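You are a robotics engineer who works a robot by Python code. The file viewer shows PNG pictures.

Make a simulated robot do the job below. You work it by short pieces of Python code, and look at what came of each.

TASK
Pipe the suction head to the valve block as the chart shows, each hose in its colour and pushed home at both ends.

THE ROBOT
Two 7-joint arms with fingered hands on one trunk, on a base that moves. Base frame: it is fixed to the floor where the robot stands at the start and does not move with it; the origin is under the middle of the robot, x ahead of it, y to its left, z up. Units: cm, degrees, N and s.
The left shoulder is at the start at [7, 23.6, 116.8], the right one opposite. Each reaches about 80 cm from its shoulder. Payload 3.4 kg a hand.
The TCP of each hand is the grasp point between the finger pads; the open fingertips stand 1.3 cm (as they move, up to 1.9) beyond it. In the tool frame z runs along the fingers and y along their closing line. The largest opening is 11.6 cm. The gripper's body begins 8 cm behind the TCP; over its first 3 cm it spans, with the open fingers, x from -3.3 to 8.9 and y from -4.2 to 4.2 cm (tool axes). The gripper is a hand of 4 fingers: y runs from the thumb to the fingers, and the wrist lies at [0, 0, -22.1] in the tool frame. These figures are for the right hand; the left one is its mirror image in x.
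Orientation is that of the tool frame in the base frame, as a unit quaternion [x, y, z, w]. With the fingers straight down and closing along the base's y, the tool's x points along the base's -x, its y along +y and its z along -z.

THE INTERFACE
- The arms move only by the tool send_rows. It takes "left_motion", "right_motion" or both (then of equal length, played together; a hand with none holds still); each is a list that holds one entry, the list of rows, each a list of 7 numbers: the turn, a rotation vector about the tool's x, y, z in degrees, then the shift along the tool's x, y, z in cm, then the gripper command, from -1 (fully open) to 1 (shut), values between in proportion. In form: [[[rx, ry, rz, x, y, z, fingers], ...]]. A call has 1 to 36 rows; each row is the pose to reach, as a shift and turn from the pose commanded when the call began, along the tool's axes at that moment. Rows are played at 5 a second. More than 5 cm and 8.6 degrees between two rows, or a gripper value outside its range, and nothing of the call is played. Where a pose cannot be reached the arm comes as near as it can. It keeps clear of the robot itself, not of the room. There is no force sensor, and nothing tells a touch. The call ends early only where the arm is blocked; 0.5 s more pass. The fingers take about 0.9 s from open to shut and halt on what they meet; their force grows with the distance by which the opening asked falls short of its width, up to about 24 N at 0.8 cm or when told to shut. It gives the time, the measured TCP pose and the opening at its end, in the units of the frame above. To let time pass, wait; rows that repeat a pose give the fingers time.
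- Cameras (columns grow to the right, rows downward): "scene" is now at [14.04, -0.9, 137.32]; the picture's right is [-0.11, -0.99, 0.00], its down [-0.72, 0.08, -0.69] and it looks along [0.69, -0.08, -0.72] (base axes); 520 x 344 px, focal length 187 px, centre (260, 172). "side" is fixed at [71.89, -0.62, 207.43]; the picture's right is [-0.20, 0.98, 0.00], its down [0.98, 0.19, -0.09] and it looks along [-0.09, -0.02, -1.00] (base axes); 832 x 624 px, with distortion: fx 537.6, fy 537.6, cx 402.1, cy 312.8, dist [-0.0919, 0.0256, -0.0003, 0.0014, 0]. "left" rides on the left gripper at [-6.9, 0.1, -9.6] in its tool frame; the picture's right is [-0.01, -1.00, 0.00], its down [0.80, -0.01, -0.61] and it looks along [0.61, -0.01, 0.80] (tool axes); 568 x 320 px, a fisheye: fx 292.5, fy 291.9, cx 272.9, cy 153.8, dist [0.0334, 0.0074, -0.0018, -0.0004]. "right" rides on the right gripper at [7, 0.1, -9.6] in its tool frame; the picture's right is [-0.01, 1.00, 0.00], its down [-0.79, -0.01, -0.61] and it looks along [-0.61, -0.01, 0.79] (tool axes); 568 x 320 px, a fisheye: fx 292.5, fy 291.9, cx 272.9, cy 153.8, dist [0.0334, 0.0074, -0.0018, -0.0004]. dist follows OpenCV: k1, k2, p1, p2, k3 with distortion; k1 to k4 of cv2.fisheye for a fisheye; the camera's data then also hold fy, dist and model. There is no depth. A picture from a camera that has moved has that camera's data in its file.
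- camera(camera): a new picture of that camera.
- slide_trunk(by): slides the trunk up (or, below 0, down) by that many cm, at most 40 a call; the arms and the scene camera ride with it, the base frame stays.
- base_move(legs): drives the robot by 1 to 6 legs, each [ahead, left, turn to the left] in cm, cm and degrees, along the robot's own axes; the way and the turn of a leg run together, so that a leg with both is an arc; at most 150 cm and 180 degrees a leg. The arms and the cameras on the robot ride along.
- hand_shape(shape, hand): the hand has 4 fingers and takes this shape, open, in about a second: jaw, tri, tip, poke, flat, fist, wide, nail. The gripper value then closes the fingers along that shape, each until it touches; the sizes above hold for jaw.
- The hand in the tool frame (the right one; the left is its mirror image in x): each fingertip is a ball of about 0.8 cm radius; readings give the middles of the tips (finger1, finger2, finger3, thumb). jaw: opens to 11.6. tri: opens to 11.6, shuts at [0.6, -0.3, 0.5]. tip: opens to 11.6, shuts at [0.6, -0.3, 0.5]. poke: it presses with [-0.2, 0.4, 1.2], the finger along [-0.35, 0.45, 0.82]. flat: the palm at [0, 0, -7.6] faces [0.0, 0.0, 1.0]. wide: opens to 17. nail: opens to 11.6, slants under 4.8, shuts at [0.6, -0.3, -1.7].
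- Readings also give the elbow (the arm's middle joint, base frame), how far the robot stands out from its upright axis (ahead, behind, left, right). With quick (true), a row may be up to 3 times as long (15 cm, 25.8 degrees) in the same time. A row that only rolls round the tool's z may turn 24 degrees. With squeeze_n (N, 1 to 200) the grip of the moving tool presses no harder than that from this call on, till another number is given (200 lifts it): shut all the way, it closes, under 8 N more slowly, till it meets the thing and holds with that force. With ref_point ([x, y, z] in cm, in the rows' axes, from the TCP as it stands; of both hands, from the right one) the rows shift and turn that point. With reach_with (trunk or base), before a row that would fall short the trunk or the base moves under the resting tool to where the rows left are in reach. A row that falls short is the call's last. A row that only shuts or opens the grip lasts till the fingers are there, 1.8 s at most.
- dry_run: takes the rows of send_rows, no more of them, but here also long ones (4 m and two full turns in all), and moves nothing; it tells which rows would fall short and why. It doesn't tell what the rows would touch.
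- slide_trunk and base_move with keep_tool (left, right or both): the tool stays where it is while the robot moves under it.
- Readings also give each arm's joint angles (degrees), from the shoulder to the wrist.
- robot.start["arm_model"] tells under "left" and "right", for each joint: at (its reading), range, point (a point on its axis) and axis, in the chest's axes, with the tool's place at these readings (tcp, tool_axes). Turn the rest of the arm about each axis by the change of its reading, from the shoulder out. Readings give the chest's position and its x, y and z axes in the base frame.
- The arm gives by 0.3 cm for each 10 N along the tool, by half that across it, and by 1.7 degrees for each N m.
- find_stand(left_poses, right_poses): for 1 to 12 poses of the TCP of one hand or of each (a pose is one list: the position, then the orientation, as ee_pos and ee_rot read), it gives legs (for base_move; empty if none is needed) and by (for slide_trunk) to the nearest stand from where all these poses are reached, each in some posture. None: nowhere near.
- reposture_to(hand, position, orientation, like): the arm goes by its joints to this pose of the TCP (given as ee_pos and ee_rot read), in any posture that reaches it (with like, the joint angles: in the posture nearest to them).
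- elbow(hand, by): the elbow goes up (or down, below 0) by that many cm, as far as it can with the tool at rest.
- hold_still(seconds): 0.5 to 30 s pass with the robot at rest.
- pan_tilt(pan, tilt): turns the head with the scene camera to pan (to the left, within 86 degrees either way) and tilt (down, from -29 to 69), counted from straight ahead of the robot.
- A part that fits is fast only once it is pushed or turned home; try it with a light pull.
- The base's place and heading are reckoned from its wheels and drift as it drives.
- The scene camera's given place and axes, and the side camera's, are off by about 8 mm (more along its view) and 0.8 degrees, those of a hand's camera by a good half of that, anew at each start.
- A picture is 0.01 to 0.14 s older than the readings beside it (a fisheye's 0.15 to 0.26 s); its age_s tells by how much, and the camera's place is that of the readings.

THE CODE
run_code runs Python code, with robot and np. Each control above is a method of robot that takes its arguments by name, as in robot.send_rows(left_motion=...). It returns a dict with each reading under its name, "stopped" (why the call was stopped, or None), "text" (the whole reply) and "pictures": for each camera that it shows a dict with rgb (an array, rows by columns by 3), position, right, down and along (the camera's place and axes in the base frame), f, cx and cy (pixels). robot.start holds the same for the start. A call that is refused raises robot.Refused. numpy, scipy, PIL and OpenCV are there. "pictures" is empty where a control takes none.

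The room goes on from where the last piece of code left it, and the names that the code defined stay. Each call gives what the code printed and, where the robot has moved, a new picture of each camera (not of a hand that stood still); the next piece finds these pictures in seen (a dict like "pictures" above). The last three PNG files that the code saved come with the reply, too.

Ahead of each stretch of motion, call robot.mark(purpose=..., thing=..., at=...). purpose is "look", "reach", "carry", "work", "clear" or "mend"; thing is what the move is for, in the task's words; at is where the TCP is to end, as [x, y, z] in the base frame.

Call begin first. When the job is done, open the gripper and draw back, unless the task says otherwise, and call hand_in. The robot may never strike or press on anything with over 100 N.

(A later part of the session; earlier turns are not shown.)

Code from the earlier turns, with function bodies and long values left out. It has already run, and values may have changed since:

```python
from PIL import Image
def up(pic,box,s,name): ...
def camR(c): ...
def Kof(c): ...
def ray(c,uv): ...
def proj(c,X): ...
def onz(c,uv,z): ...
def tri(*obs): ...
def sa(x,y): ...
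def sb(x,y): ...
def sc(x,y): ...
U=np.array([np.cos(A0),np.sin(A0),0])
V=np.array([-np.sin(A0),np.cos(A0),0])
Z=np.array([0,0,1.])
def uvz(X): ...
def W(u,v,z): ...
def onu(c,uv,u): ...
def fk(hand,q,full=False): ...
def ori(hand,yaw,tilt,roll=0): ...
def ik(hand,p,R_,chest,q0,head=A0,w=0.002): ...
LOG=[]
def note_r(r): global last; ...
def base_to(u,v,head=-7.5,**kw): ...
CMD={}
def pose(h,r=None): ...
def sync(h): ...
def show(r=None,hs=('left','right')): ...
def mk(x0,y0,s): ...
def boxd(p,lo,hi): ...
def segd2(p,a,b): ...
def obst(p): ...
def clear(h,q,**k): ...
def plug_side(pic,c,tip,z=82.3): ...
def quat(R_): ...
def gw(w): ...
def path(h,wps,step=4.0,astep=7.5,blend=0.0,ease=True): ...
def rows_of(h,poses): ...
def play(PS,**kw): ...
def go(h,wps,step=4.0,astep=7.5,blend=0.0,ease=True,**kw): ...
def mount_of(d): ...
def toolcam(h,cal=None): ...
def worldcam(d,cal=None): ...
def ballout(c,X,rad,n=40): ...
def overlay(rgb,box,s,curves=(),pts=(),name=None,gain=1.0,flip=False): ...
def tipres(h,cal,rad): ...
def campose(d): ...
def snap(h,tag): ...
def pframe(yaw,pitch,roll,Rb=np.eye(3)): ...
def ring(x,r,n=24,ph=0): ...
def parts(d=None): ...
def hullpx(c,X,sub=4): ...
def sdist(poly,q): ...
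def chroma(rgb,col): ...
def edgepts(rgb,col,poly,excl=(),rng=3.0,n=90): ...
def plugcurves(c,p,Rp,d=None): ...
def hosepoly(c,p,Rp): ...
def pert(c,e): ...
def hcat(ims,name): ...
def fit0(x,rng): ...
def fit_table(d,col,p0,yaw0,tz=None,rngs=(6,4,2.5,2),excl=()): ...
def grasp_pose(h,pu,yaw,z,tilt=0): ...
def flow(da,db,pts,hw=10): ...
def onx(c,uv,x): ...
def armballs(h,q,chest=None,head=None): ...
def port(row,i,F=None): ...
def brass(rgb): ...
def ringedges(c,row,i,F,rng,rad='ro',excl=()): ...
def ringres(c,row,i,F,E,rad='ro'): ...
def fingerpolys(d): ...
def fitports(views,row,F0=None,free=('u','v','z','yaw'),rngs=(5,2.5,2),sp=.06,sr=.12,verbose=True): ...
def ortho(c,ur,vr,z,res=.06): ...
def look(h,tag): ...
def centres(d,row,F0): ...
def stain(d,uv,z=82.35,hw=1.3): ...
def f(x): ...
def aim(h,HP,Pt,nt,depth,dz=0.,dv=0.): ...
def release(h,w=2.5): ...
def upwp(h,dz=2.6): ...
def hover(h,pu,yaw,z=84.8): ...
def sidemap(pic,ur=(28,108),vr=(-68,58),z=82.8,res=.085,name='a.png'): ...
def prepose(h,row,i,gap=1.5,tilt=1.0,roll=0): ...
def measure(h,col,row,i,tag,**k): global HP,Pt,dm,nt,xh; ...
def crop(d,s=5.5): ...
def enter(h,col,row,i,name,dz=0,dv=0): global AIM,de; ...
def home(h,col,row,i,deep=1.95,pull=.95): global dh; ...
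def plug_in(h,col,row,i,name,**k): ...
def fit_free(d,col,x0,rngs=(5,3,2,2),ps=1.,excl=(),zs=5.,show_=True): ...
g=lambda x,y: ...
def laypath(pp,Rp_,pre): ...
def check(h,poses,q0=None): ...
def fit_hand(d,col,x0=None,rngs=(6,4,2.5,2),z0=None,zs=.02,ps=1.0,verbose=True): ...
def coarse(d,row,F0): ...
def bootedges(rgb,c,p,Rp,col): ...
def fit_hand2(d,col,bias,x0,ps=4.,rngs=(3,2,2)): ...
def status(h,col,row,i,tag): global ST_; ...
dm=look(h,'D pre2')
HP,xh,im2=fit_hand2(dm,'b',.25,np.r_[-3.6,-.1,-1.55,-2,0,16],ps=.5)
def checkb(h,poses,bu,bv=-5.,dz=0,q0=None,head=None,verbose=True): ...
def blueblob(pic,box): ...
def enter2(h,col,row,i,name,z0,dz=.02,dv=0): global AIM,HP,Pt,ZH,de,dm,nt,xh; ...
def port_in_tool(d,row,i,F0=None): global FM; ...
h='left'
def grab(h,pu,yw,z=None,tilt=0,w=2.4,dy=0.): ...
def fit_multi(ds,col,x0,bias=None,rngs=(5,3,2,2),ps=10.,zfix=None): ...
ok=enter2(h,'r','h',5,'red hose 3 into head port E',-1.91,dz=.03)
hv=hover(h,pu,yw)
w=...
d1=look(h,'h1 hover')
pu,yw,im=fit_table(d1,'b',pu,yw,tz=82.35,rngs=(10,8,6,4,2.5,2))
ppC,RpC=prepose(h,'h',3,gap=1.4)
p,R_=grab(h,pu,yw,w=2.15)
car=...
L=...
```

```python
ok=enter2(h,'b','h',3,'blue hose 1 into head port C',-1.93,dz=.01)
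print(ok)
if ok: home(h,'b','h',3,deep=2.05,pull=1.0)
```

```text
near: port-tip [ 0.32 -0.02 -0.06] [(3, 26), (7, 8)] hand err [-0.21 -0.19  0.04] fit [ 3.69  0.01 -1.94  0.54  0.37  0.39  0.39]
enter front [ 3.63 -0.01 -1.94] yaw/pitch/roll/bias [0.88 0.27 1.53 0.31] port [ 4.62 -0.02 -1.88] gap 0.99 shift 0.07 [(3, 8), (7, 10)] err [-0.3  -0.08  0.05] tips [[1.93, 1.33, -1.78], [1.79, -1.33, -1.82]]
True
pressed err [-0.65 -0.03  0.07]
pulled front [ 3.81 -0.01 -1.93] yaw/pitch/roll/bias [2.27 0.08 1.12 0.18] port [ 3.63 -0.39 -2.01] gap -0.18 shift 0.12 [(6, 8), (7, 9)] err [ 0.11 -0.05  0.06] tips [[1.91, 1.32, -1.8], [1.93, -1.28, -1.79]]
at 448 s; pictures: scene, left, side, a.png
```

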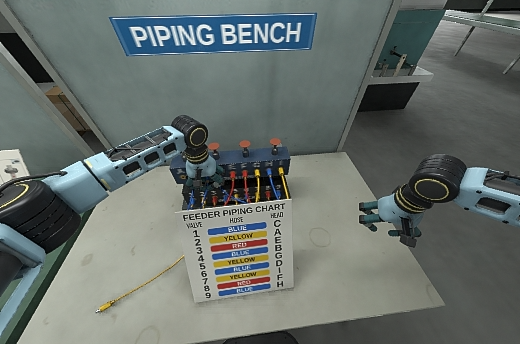

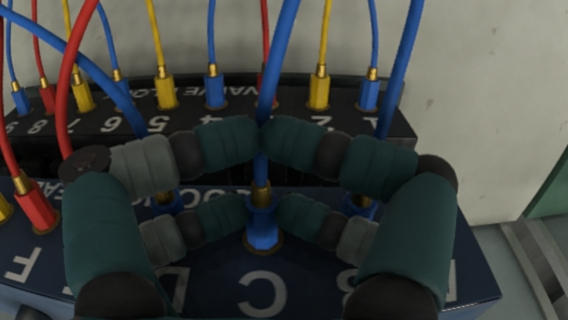

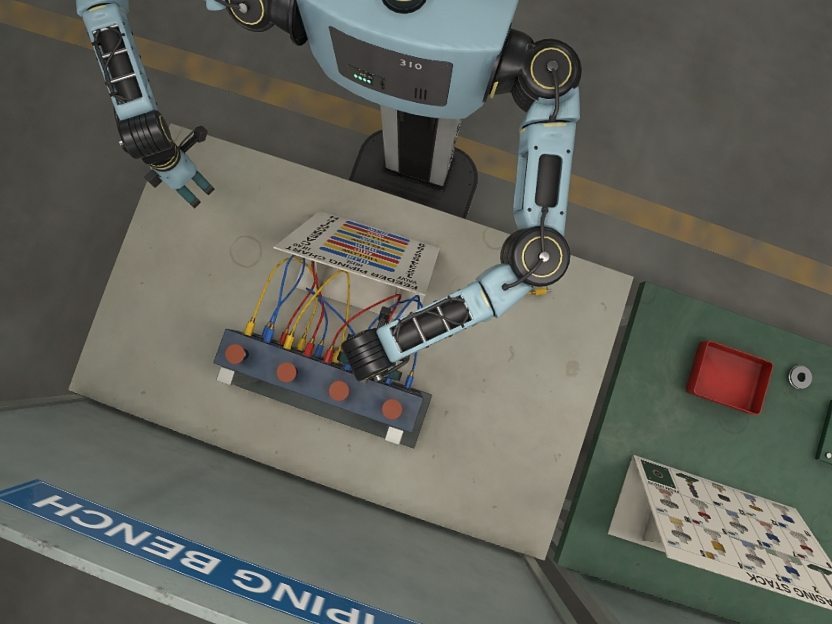

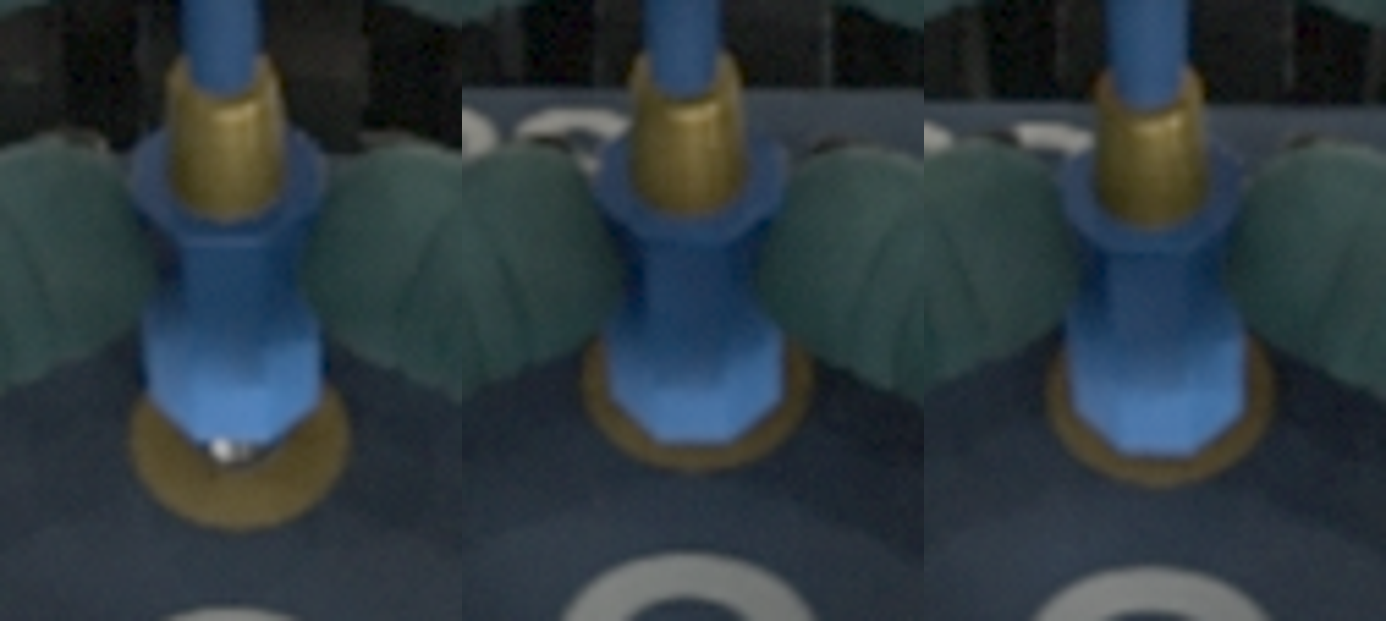

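```python
ZH=None
X=uvz(onz(worldcam(d1),(374,92),83.04));pu,yw,im=fit_table(d1,'y',X[:2],112,tz=82.35,rngs=(10,8,6,4,2.5,2))
hv=hover(h,pu,yw)
robot.mark(purpose='clear',thing='blue hose 1 at head port C',at=upwp(h,3.8)[0].tolist())
release(h,1.85)
w=[upwp(h,3.8),(W(69.5,9,106),ori(h,5,1),gw(2.6)),(W(66.5,19,104),ori(h,32,0),gw(2.6)),(W(56,28,96),ori(h,80,0),gw(2.6)),(hv[0]+Z*3+U*1.5-V*1.,ori(h,yw-4,0),gw(2.6),3.5),(hv[0],hv[1],gw(2.6),2.5)]
Q=checkb(h,path(h,w,blend=.8),15.8,-8.2)
robot.mark(purpose='reach',thing='yellow hose 2, free plug',at=hv[0].tolist())
go(h,w,blend=.8)
d2=look(h,'h2 hover');show(hs=[h])
pu,yw,im=fit_table(d2,'y',pu,yw,tz=82.35,rngs=(10,8,6,4,2.5,2))
hcat([im],'a.png')
```

```text
plug [44.98 34.97 83.03] yaw 116.2 roll 13.1 n 74 rms 0.33
15.8 -8.2 0 ikerr 0.00 margin [ 89.  44.  53.  29.  82.  22. 112.] (0.5, 'head', 'knuckle', (np.float64(72.0), np.float64(3.0), np.float64(101.0)))
t 455.4 stopped None base [14.25, -10.14, -7.8] chest [ 15.56  -8.07 129.85]
left uvz [46.47 31.46 84.82] err [-0.14 -0.19  0.02] [ 0.1  -0.05  0.1 ] w 2.52 elbow [ 25.76  42.68 126.22] q [47.9, 86.4, -91.7, 113.0, 66.8, -51.6, 61.2]
   tips [[-1.93, 2.04, -1.68], [1.9, 2.07, -1.77], [1.91, -2.14, -1.71], [-1.89, -2.03, -1.7]]
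plug [45.02 34.94 83.05] yaw 116.5 roll -1.0 n 72 rms 0.27
at 455 s; pictures: scene, left, side, a.png
```

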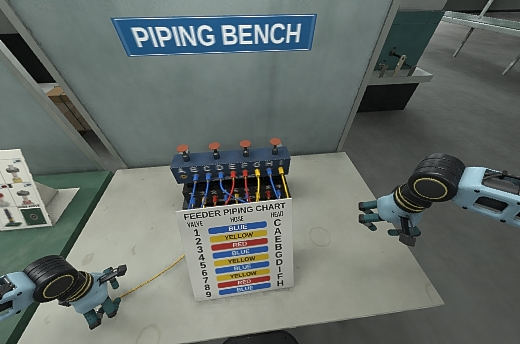

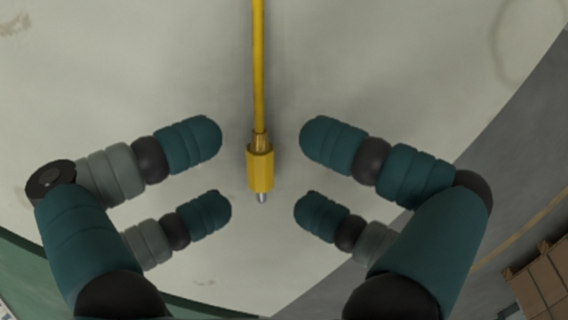

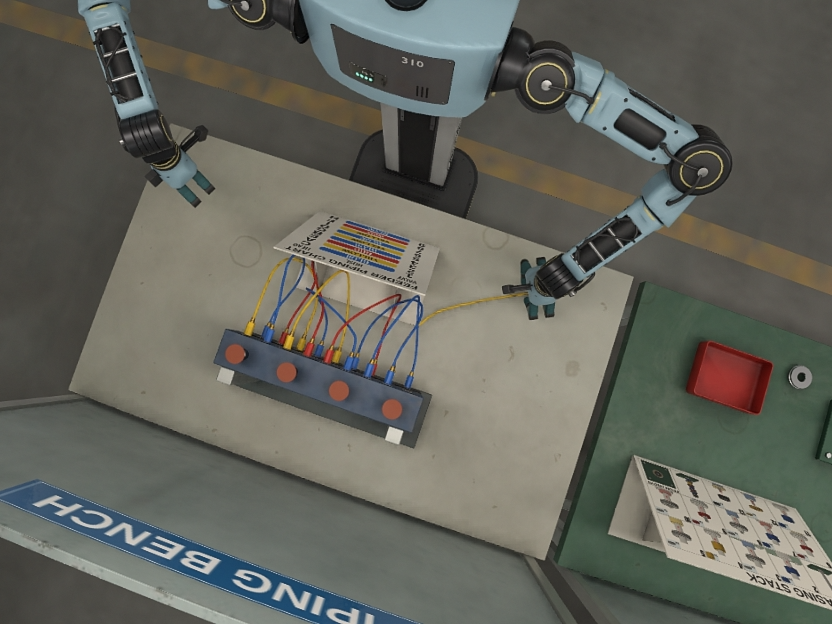

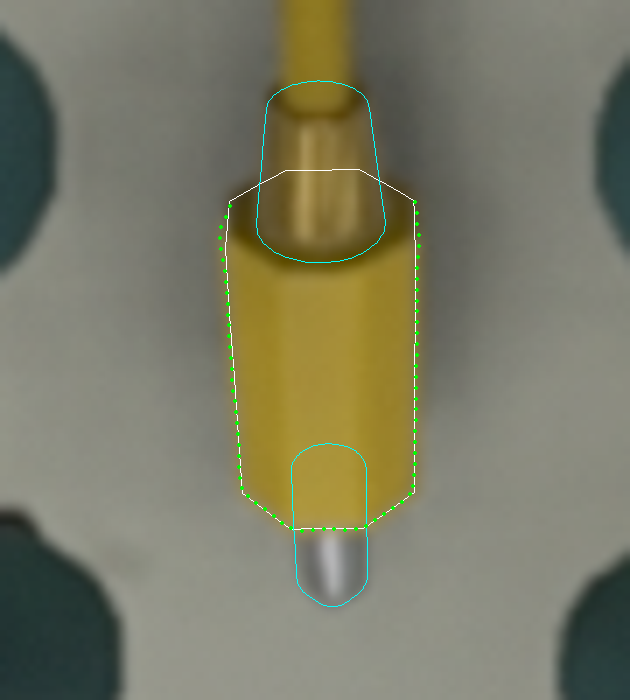

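```python
ppA,RpA=prepose(h,'h',1,gap=1.45,roll=-3)
p,R_=grab(h,pu,yw)
car=[(p+Z*2.4,R_,1.,.9),(W(53,31,89.5),ori(h,100,0),1.,3.5),(W(63,27,97),ori(h,56,0),1.,3.5),(W(69,19.5,101.8),ori(h,14,1,-1),1.,3.5),(ppA+Z*1.3+V*3,RpA,1.,2.5),(ppA,RpA,1.,1.5)]
check(h,path(h,car,blend=.8))
robot.mark(purpose='carry',thing='yellow hose 2 to head port A',at=ppA.tolist())
go(h,car,blend=.8)
measure(h,'y','h',1,'A pre')
for b in (.3,.45): H2,x2,im2=fit_hand2(dm,'y',b,xh,ps=.5)
L=[d for d in LOG if d['h']=='left' and d['tag'] in ('pre v5','pre v2','G pre','A pre')]
hcat([overlay(d['pic']['rgb'],(238,160,292,270),6,gain=1.6) for d in L],'b.png');print([d['tag'] for d in L])
```

```text
shut: err [-0.16 -0.14  0.05] tips [[-1.97, 0.8, -1.76], [1.89, 1.4, -1.78], [1.91, -1.43, -1.72], [-1.87, -0.88, -1.66]]
n 23 ikerr 0.0 worst [((1.0, 'head', 'pin'), [69.8, 10.9, 100.4]), ((1.0, 'head', 'pin'), [69.8, 11.5, 100.7])] qend [ 75.  39. -81.  81.  80. -85. -49.] elbow [ 44.95  30.1  124.41]
t 464.2 stopped None base [14.25, -10.14, -7.8] chest [ 15.72  -8.17 129.9 ]
left uvz [ 69.63  10.85 100.41] err [-0.17 -0.02  0.03] [-0.25 -0.25  0.16] w 0.24 elbow [ 44.85  30.74 124.7 ] q [76.1, 39.8, -82.9, 83.0, 81.1, -83.7, -47.3]
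   tips [[-1.97, 0.8, -1.76], [1.87, 1.36, -1.83], [1.94, -1.35, -1.77], [-1.93, -0.73, -1.69]]
in hand [ 3.79 -0.05 -1.96  0.49  0.97 -1.06  0.46] n 67 rms 0.49 tip [ 5.24 -0.06 -1.99]
{'u': (np.float64(76.241), np.float64(0.071)), 'v': (np.float64(-5.718), np.float64(0.061)), 'zh': (np.float64(102.293), np.float64(0.067))} [(0, 1, 31), (0, 5, 13)] rms 0.16
[[-0.    0.   -0.   -0.    0.09 -0.24]]
port in tool [ 6.77 -0.12 -1.74] [1.   0.01 0.02] port-tip (uvz) [ 1.54  0.04 -0.22]
A pre [ 3.62 -0.06 -2.08  0.69  0.35 -0.75] n 67 rms 0.45 tip [ 5.07 -0.07 -2.09] sd [0.05 0.01 0.03 0.37 0.58 1.26]
A pre [ 3.7  -0.05 -2.02  0.68  0.48 -0.63] n 66 rms 0.45 tip [ 5.15 -0.07 -2.03] sd [0.06 0.01 0.04 0.41 0.68 1.34]
['pre v5', 'pre v2', 'G pre', 'A pre']
at 464 s; pictures: scene, left, side, a.png, b.png
```

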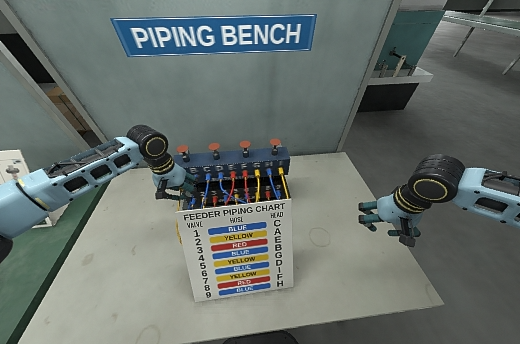

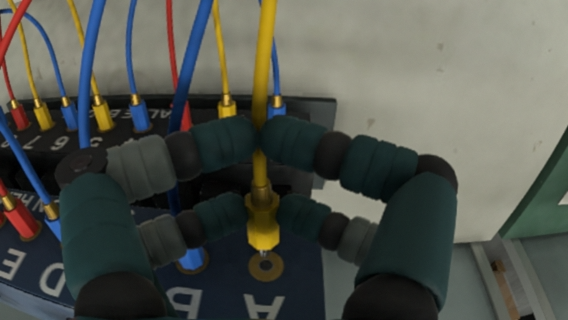

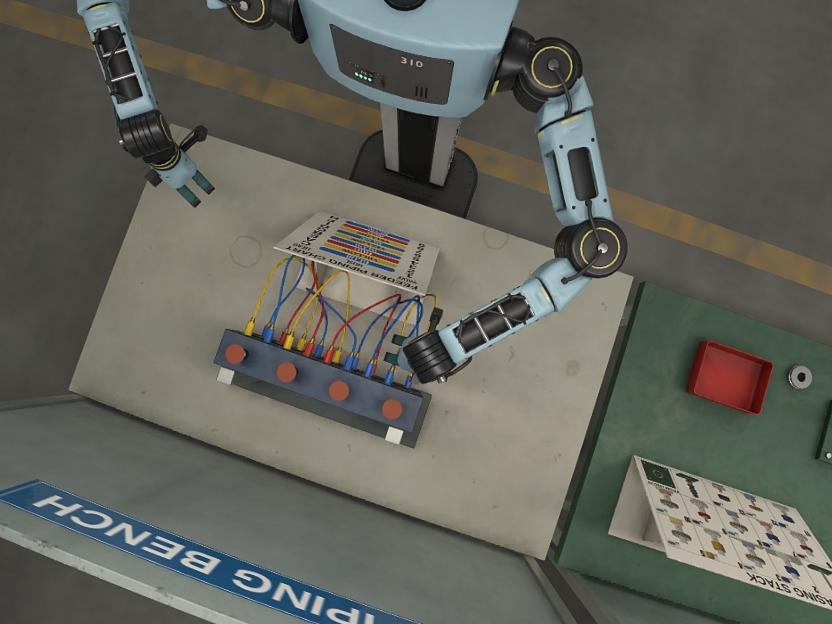

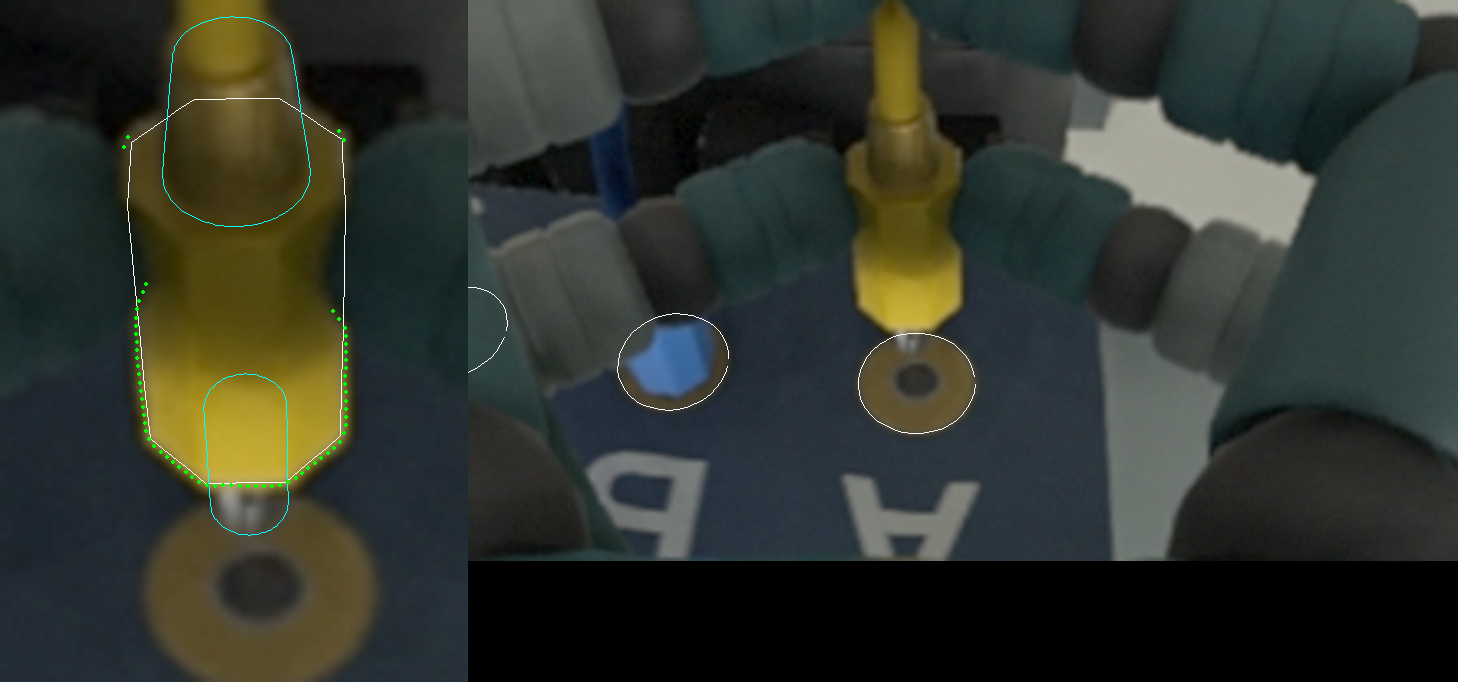

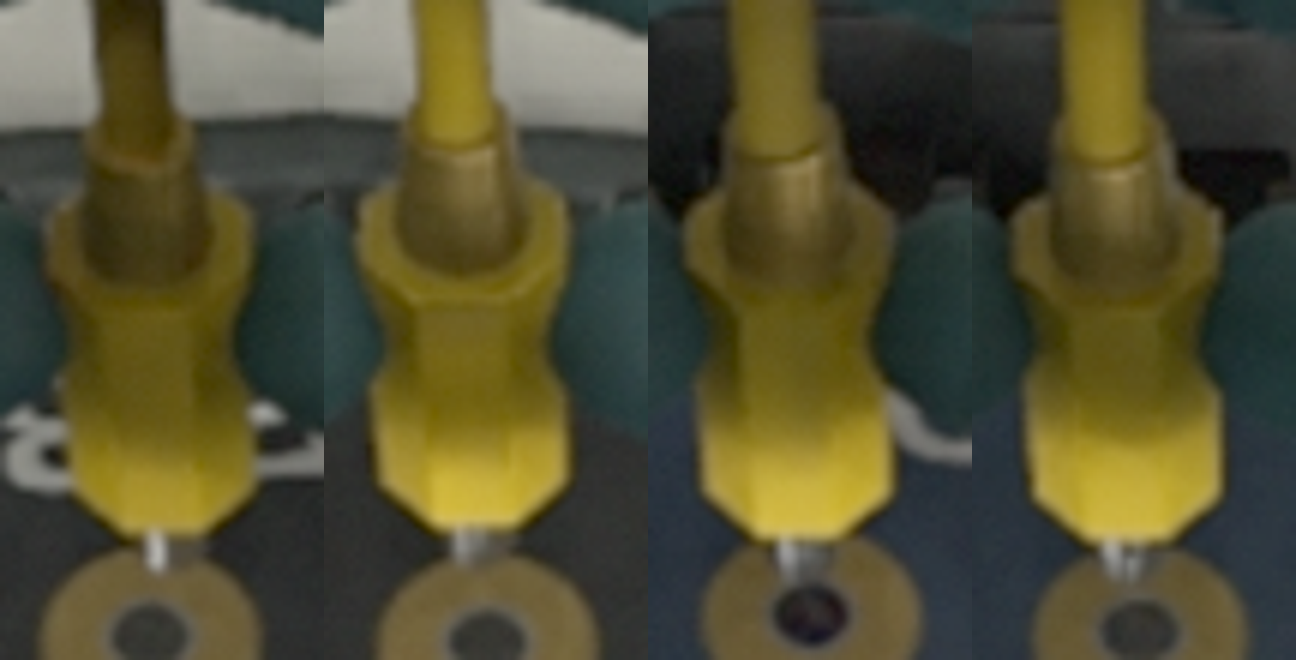

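```python
ok=enter2(h,'y','h',1,'yellow hose 2 into head port A',-1.94,dz=.05)
print(ok)
if ok: home(h,'y','h',1,deep=2.05,pull=1.0)
```

```text
near: port-tip [ 0.31  0.06 -0.12] [(1, 25), (5, 22)] hand err [-0.33 -0.01  0.14] fit [ 3.78 -0.05 -1.97  0.87  0.8  -0.79  0.44]
enter front [ 3.76 -0.05 -1.96] yaw/pitch/roll/bias [ 0.82  0.59 -0.18  0.47] port [ 4.53 -0.09 -1.98] gap 0.77 shift 0.02 [(1, 15), (5, 17)] err [-0.2  -0.07  0.06] tips [[1.87, 1.36, -1.83], [1.94, -1.35, -1.77]]
True
pressed err [-0.96  0.02  0.16]
pulled front [ 3.83 -0.04 -1.95] yaw/pitch/roll/bias [ 0.    0.35 -0.    0.58] port [ 3.8  -0.26 -2.02] gap -0.03 shift 0.05 [(1, 12), (5, 16)] err [ 0.01 -0.08  0.11] tips [[1.88, 1.33, -1.81], [1.83, -1.24, -1.89]]
at 470 s; pictures: scene, left, side, a.png
```

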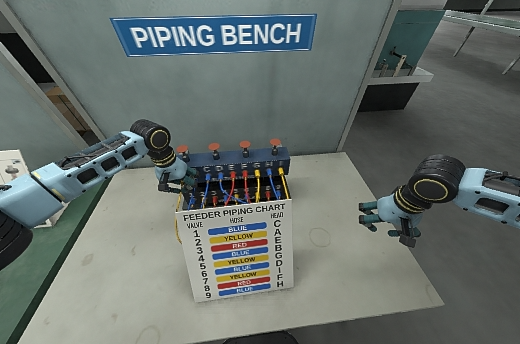

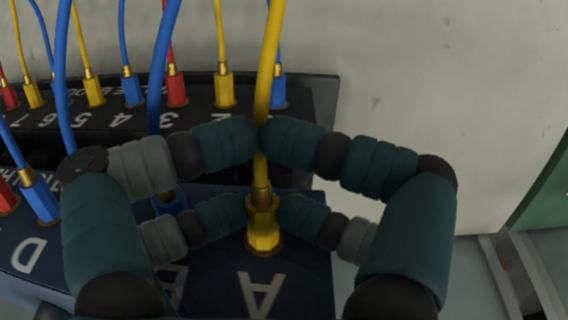

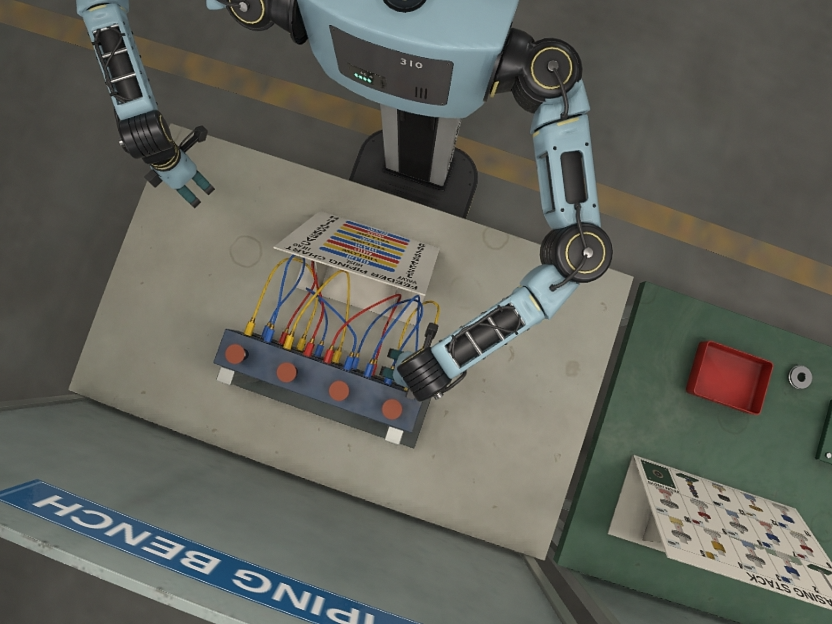

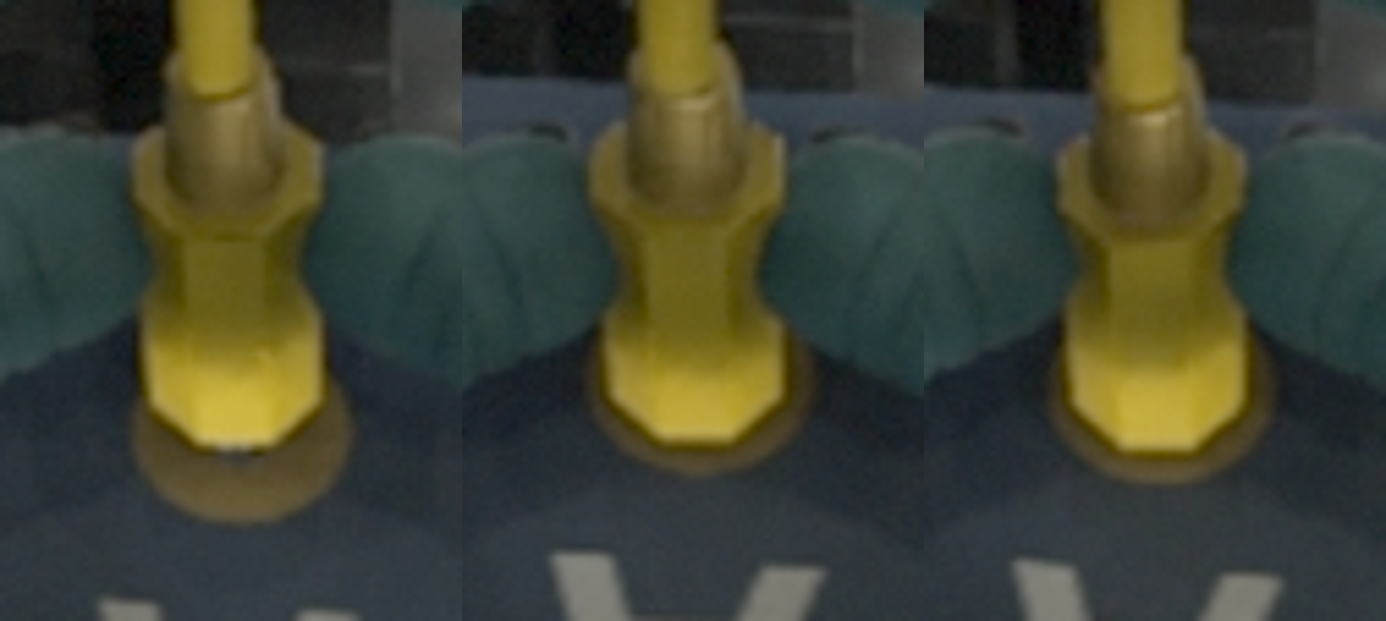

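```python
ZH=None
pk=W(54,31,104)
robot.mark(purpose='clear',thing='yellow hose 2 at head port A',at=pk.tolist())
release(h,2.2)
w=[upwp(h,3.8),(W(69.5,13,107),ori(h,0,1),gw(3.5))]
check(h,path(h,w+[(W(65,23,106),ori(h,10,2),gw(6)),(pk,ori(h,20,5),-1.)],blend=.8))
go(h,w,blend=.8)
df=look(h,'final');
go(h,[(W(65,23,106),ori(h,10,2),gw(6)),(pk,ori(h,20,5),-1.)],blend=.8)
show()
hcat([overlay(df['pic']['rgb'],(0,0,400,320),3,gain=1.4)],'a.png')
sp=robot.camera(camera='side')['pictures']['side'];sidemap(sp,(40,92),(-38,22),res=.045,name='b.png')
```

```text
n 11 ikerr 0.0 worst [((-1.7, 'head', 'pin'), [72.5, 11.0, 100.9]), ((-1.4, 'head', 'pin'), [72.3, 11.1, 102.5])] qend [ 74.  92. -82. 121.  83. -80. -40.] elbow [ 24.6   42.72 129.9 ]
t 475.6 stopped None base [14.25, -10.14, -7.8] chest [ 15.68  -8.1  129.94]
left uvz [ 53.86  30.91 103.89] err [-0.14 -0.09 -0.11] [-0.14 -0.23 -0.32] w 11.58 elbow [ 24.41  43.07 130.09] q [71.5, 92.5, -79.2, 122.1, 82.6, -79.5, -39.7]
   tips [[-1.92, 6.64, 0.49], [1.88, 6.57, 0.57], [1.86, -6.58, 0.51], [-1.91, -6.51, 0.51]]
right uvz [ 51.1  -44.65 101.98] err [-0.07  0.12 -0.08] [-0.15 -0.21  0.11] w 2.62 elbow [ 23.73 -59.08 131.42] q [31.2, 95.6, -45.0, 129.6, 80.2, -74.0, -27.7]
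   tips [[1.93, 2.07, -1.72], [-1.89, 2.08, -1.7], [-1.94, -2.08, -1.82], [1.84, -2.09, -1.8]]
at 476 s; pictures: scene, left, side, a.png, b.png
```

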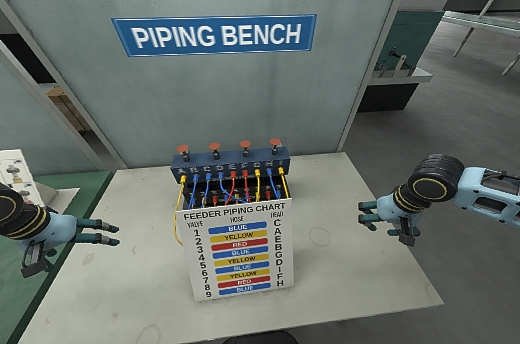

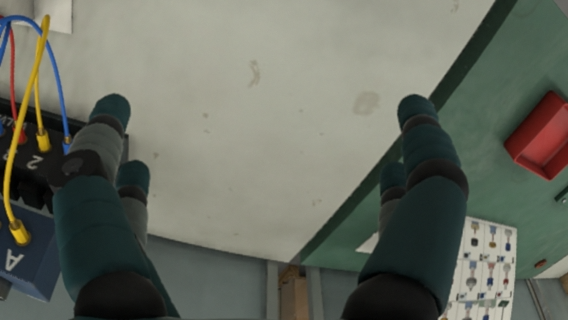

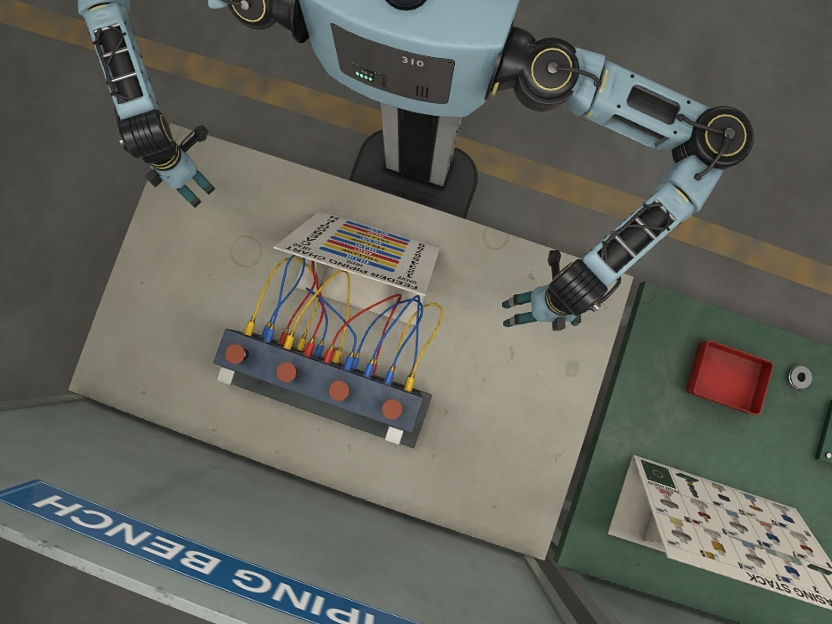

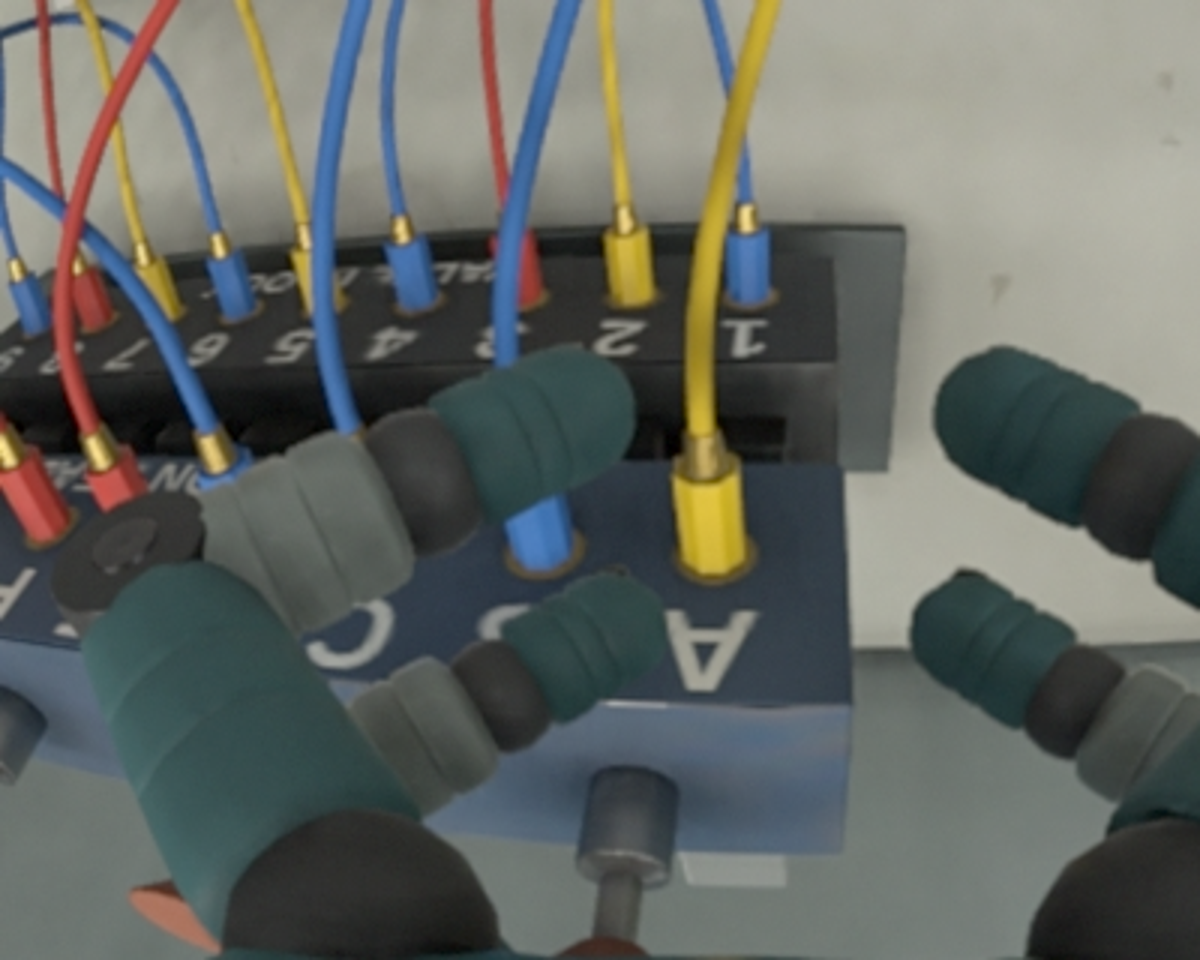

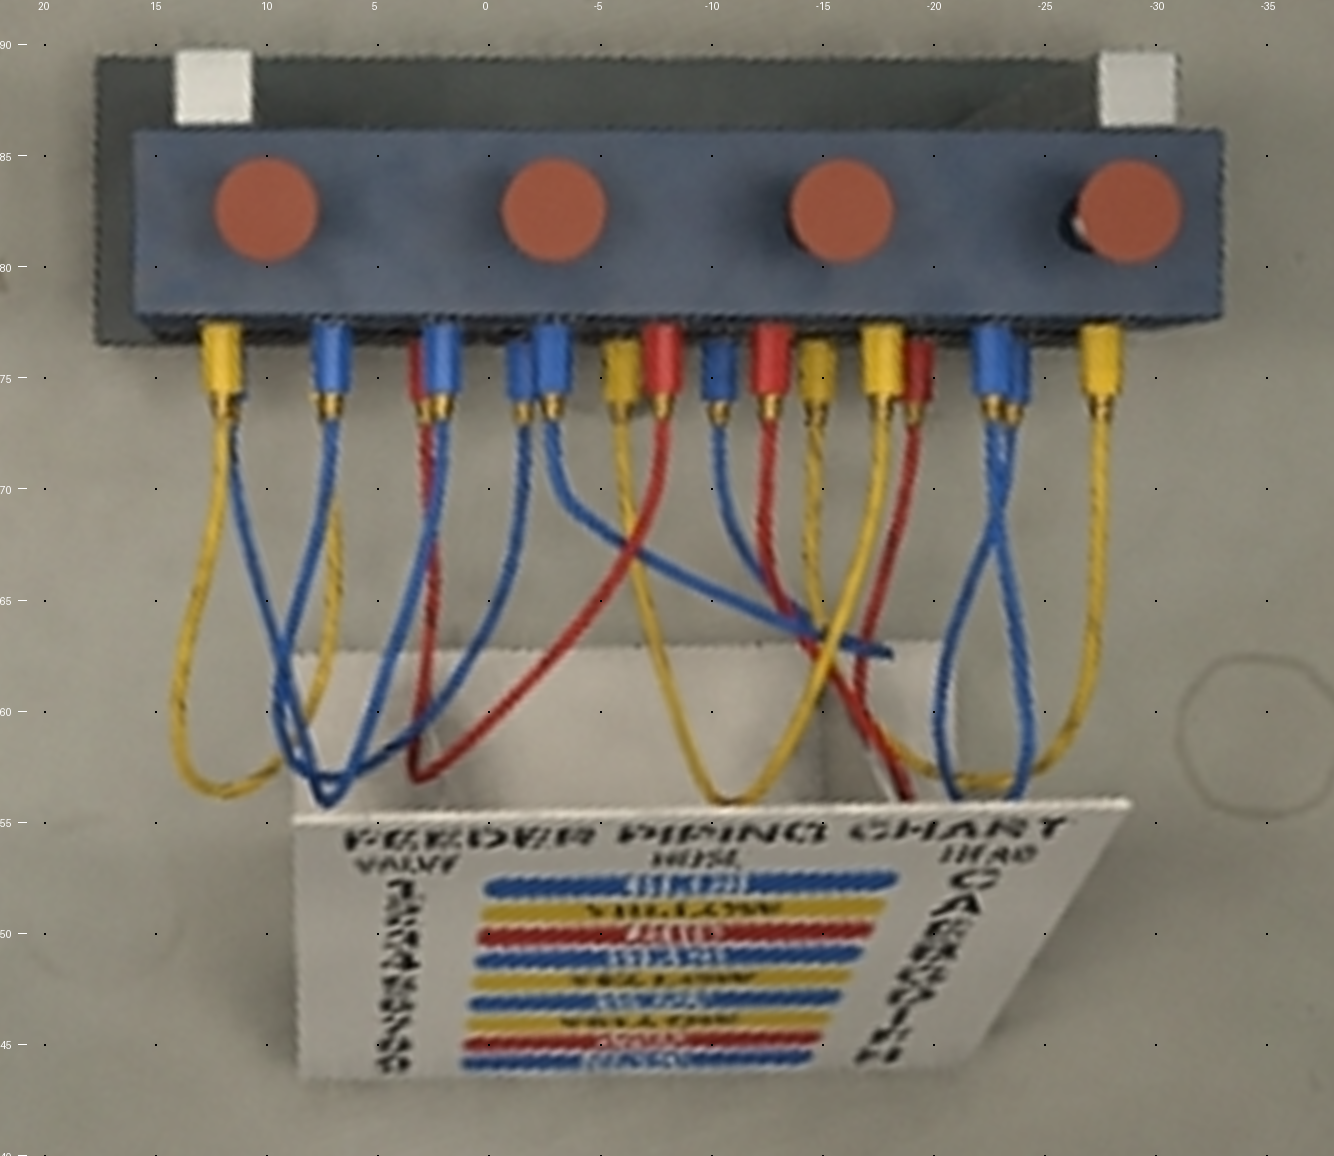

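```python
robot.mark(purpose='clear',thing='right hand, clear of the hoses',at=CMD['right'][0].tolist())
play({'right':[(CMD['right'][0],CMD['right'][1],-1.)]})
acc=np.mean([robot.camera(camera='scene')['pictures']['scene']['rgb'].astype(float) for _ in range(4)],0).astype(np.uint8)
hcat([overlay(acc,(165,130,305,310),6)],'a.png')
S=[robot.camera(camera='side')['pictures']['side'] for _ in range(6)];sp=dict(S[0]);sp['rgb']=np.mean([s['rgb'].astype(float) for s in S],0).astype(np.uint8)
hcat([overlay(robot.start['pictures']['side']['rgb'],(60,110,832,624),1.),overlay(sp['rgb'],(60,110,832,624),1.)],'b.png')
o1=ortho(sp,(70,79),(-28,16),102.4+.0,.03);Image.fromarray(o1).save('c.png')
```

```text
at 477 s; pictures: scene, right, side, a.png, b.png, c.png
```

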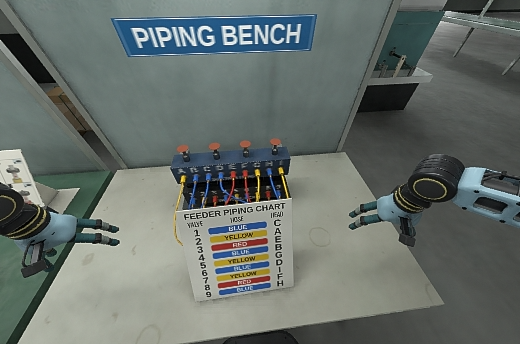

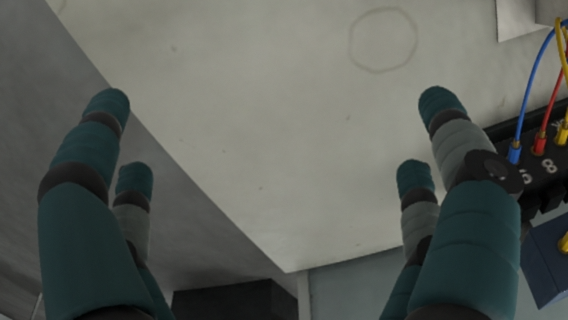

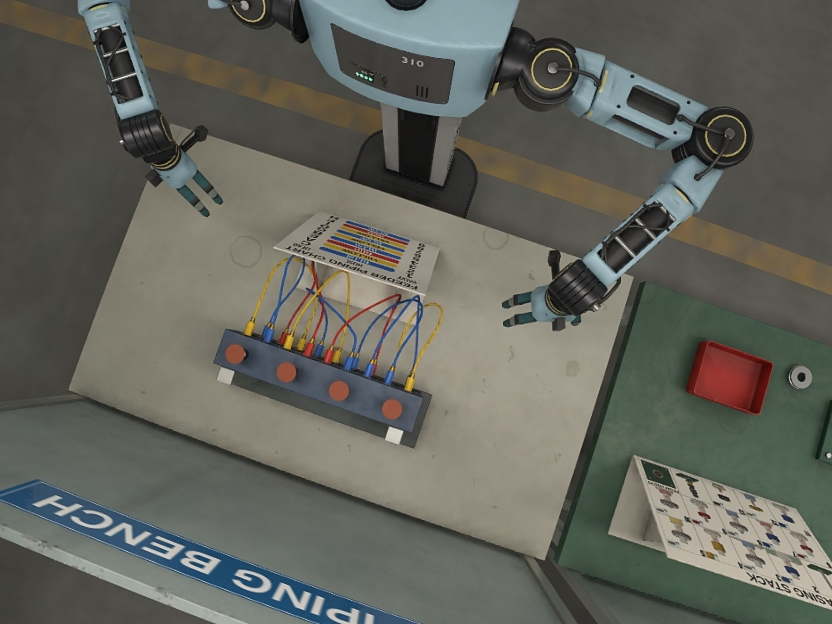

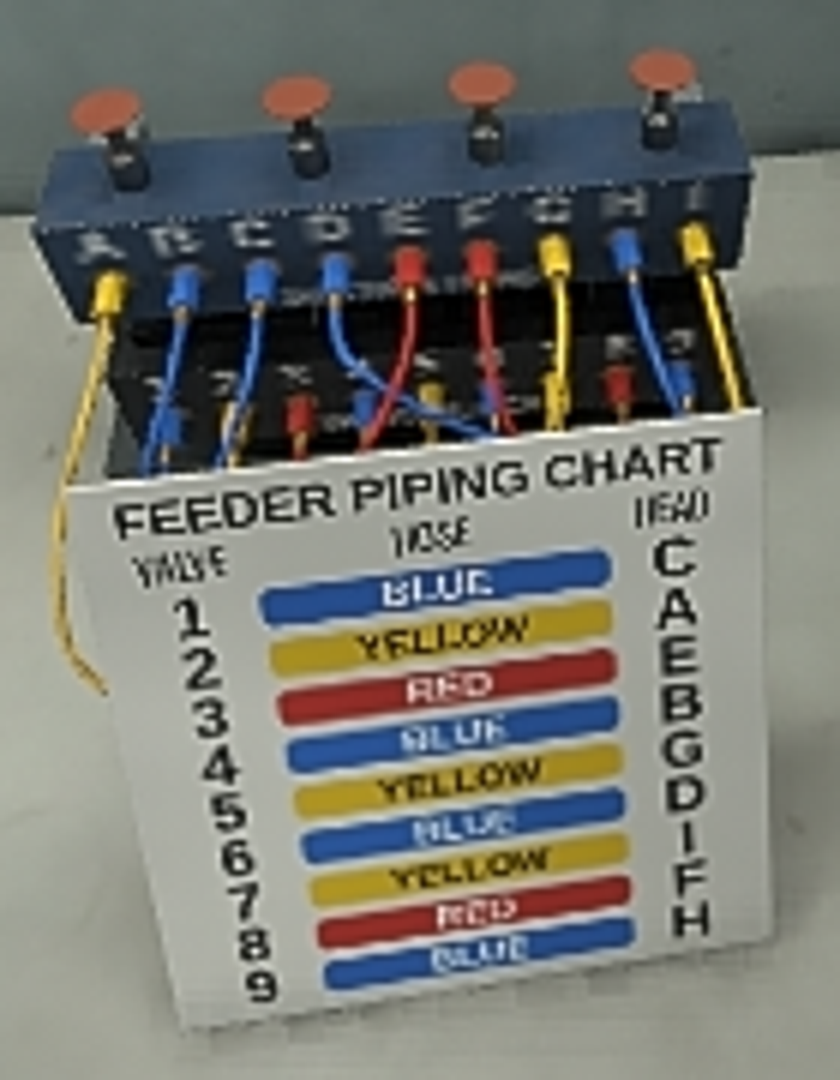

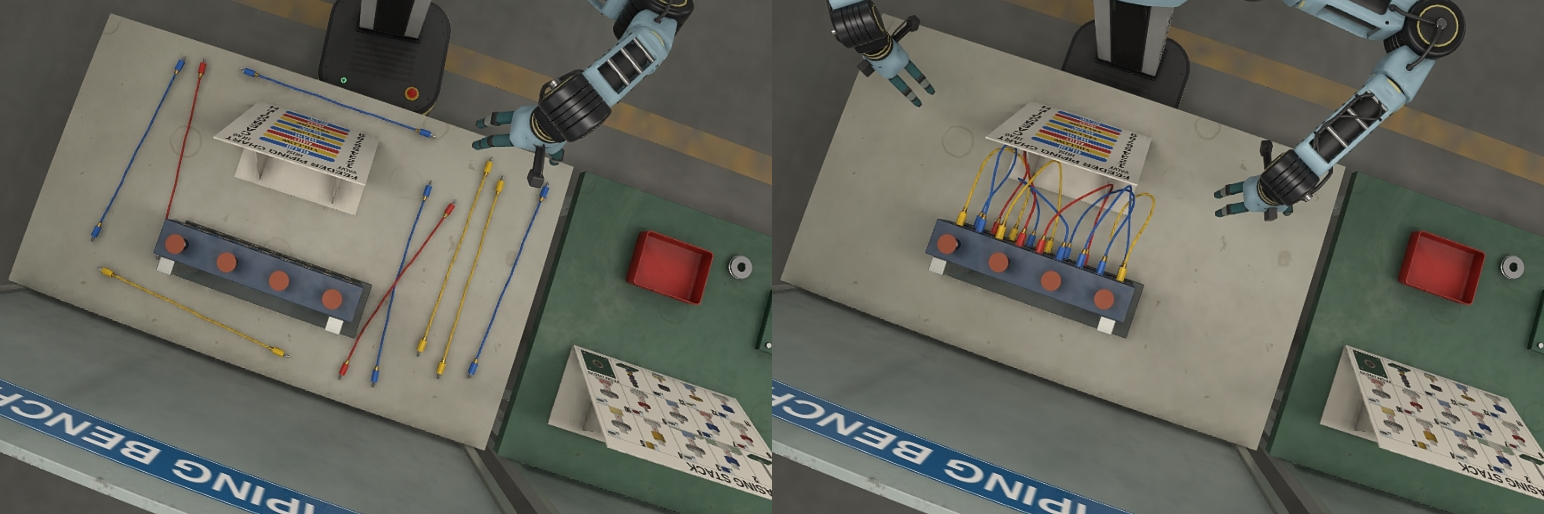

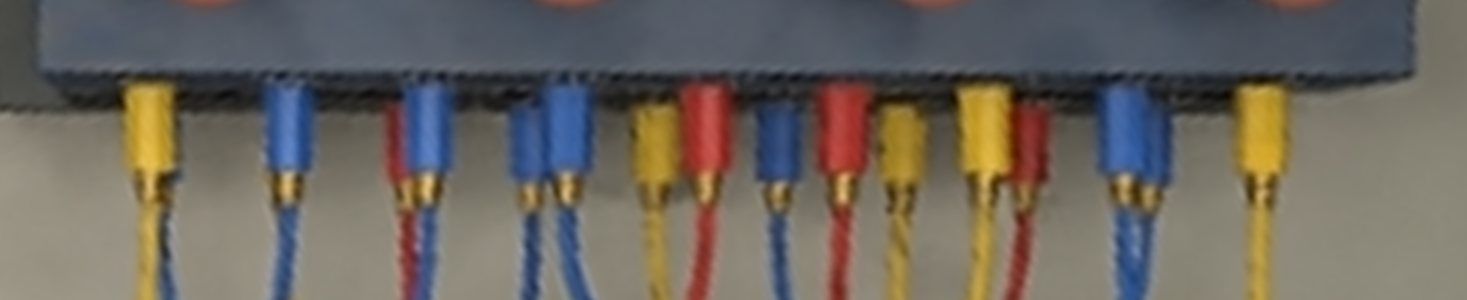

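Request:
hand_in()

```text
Handed in.
```

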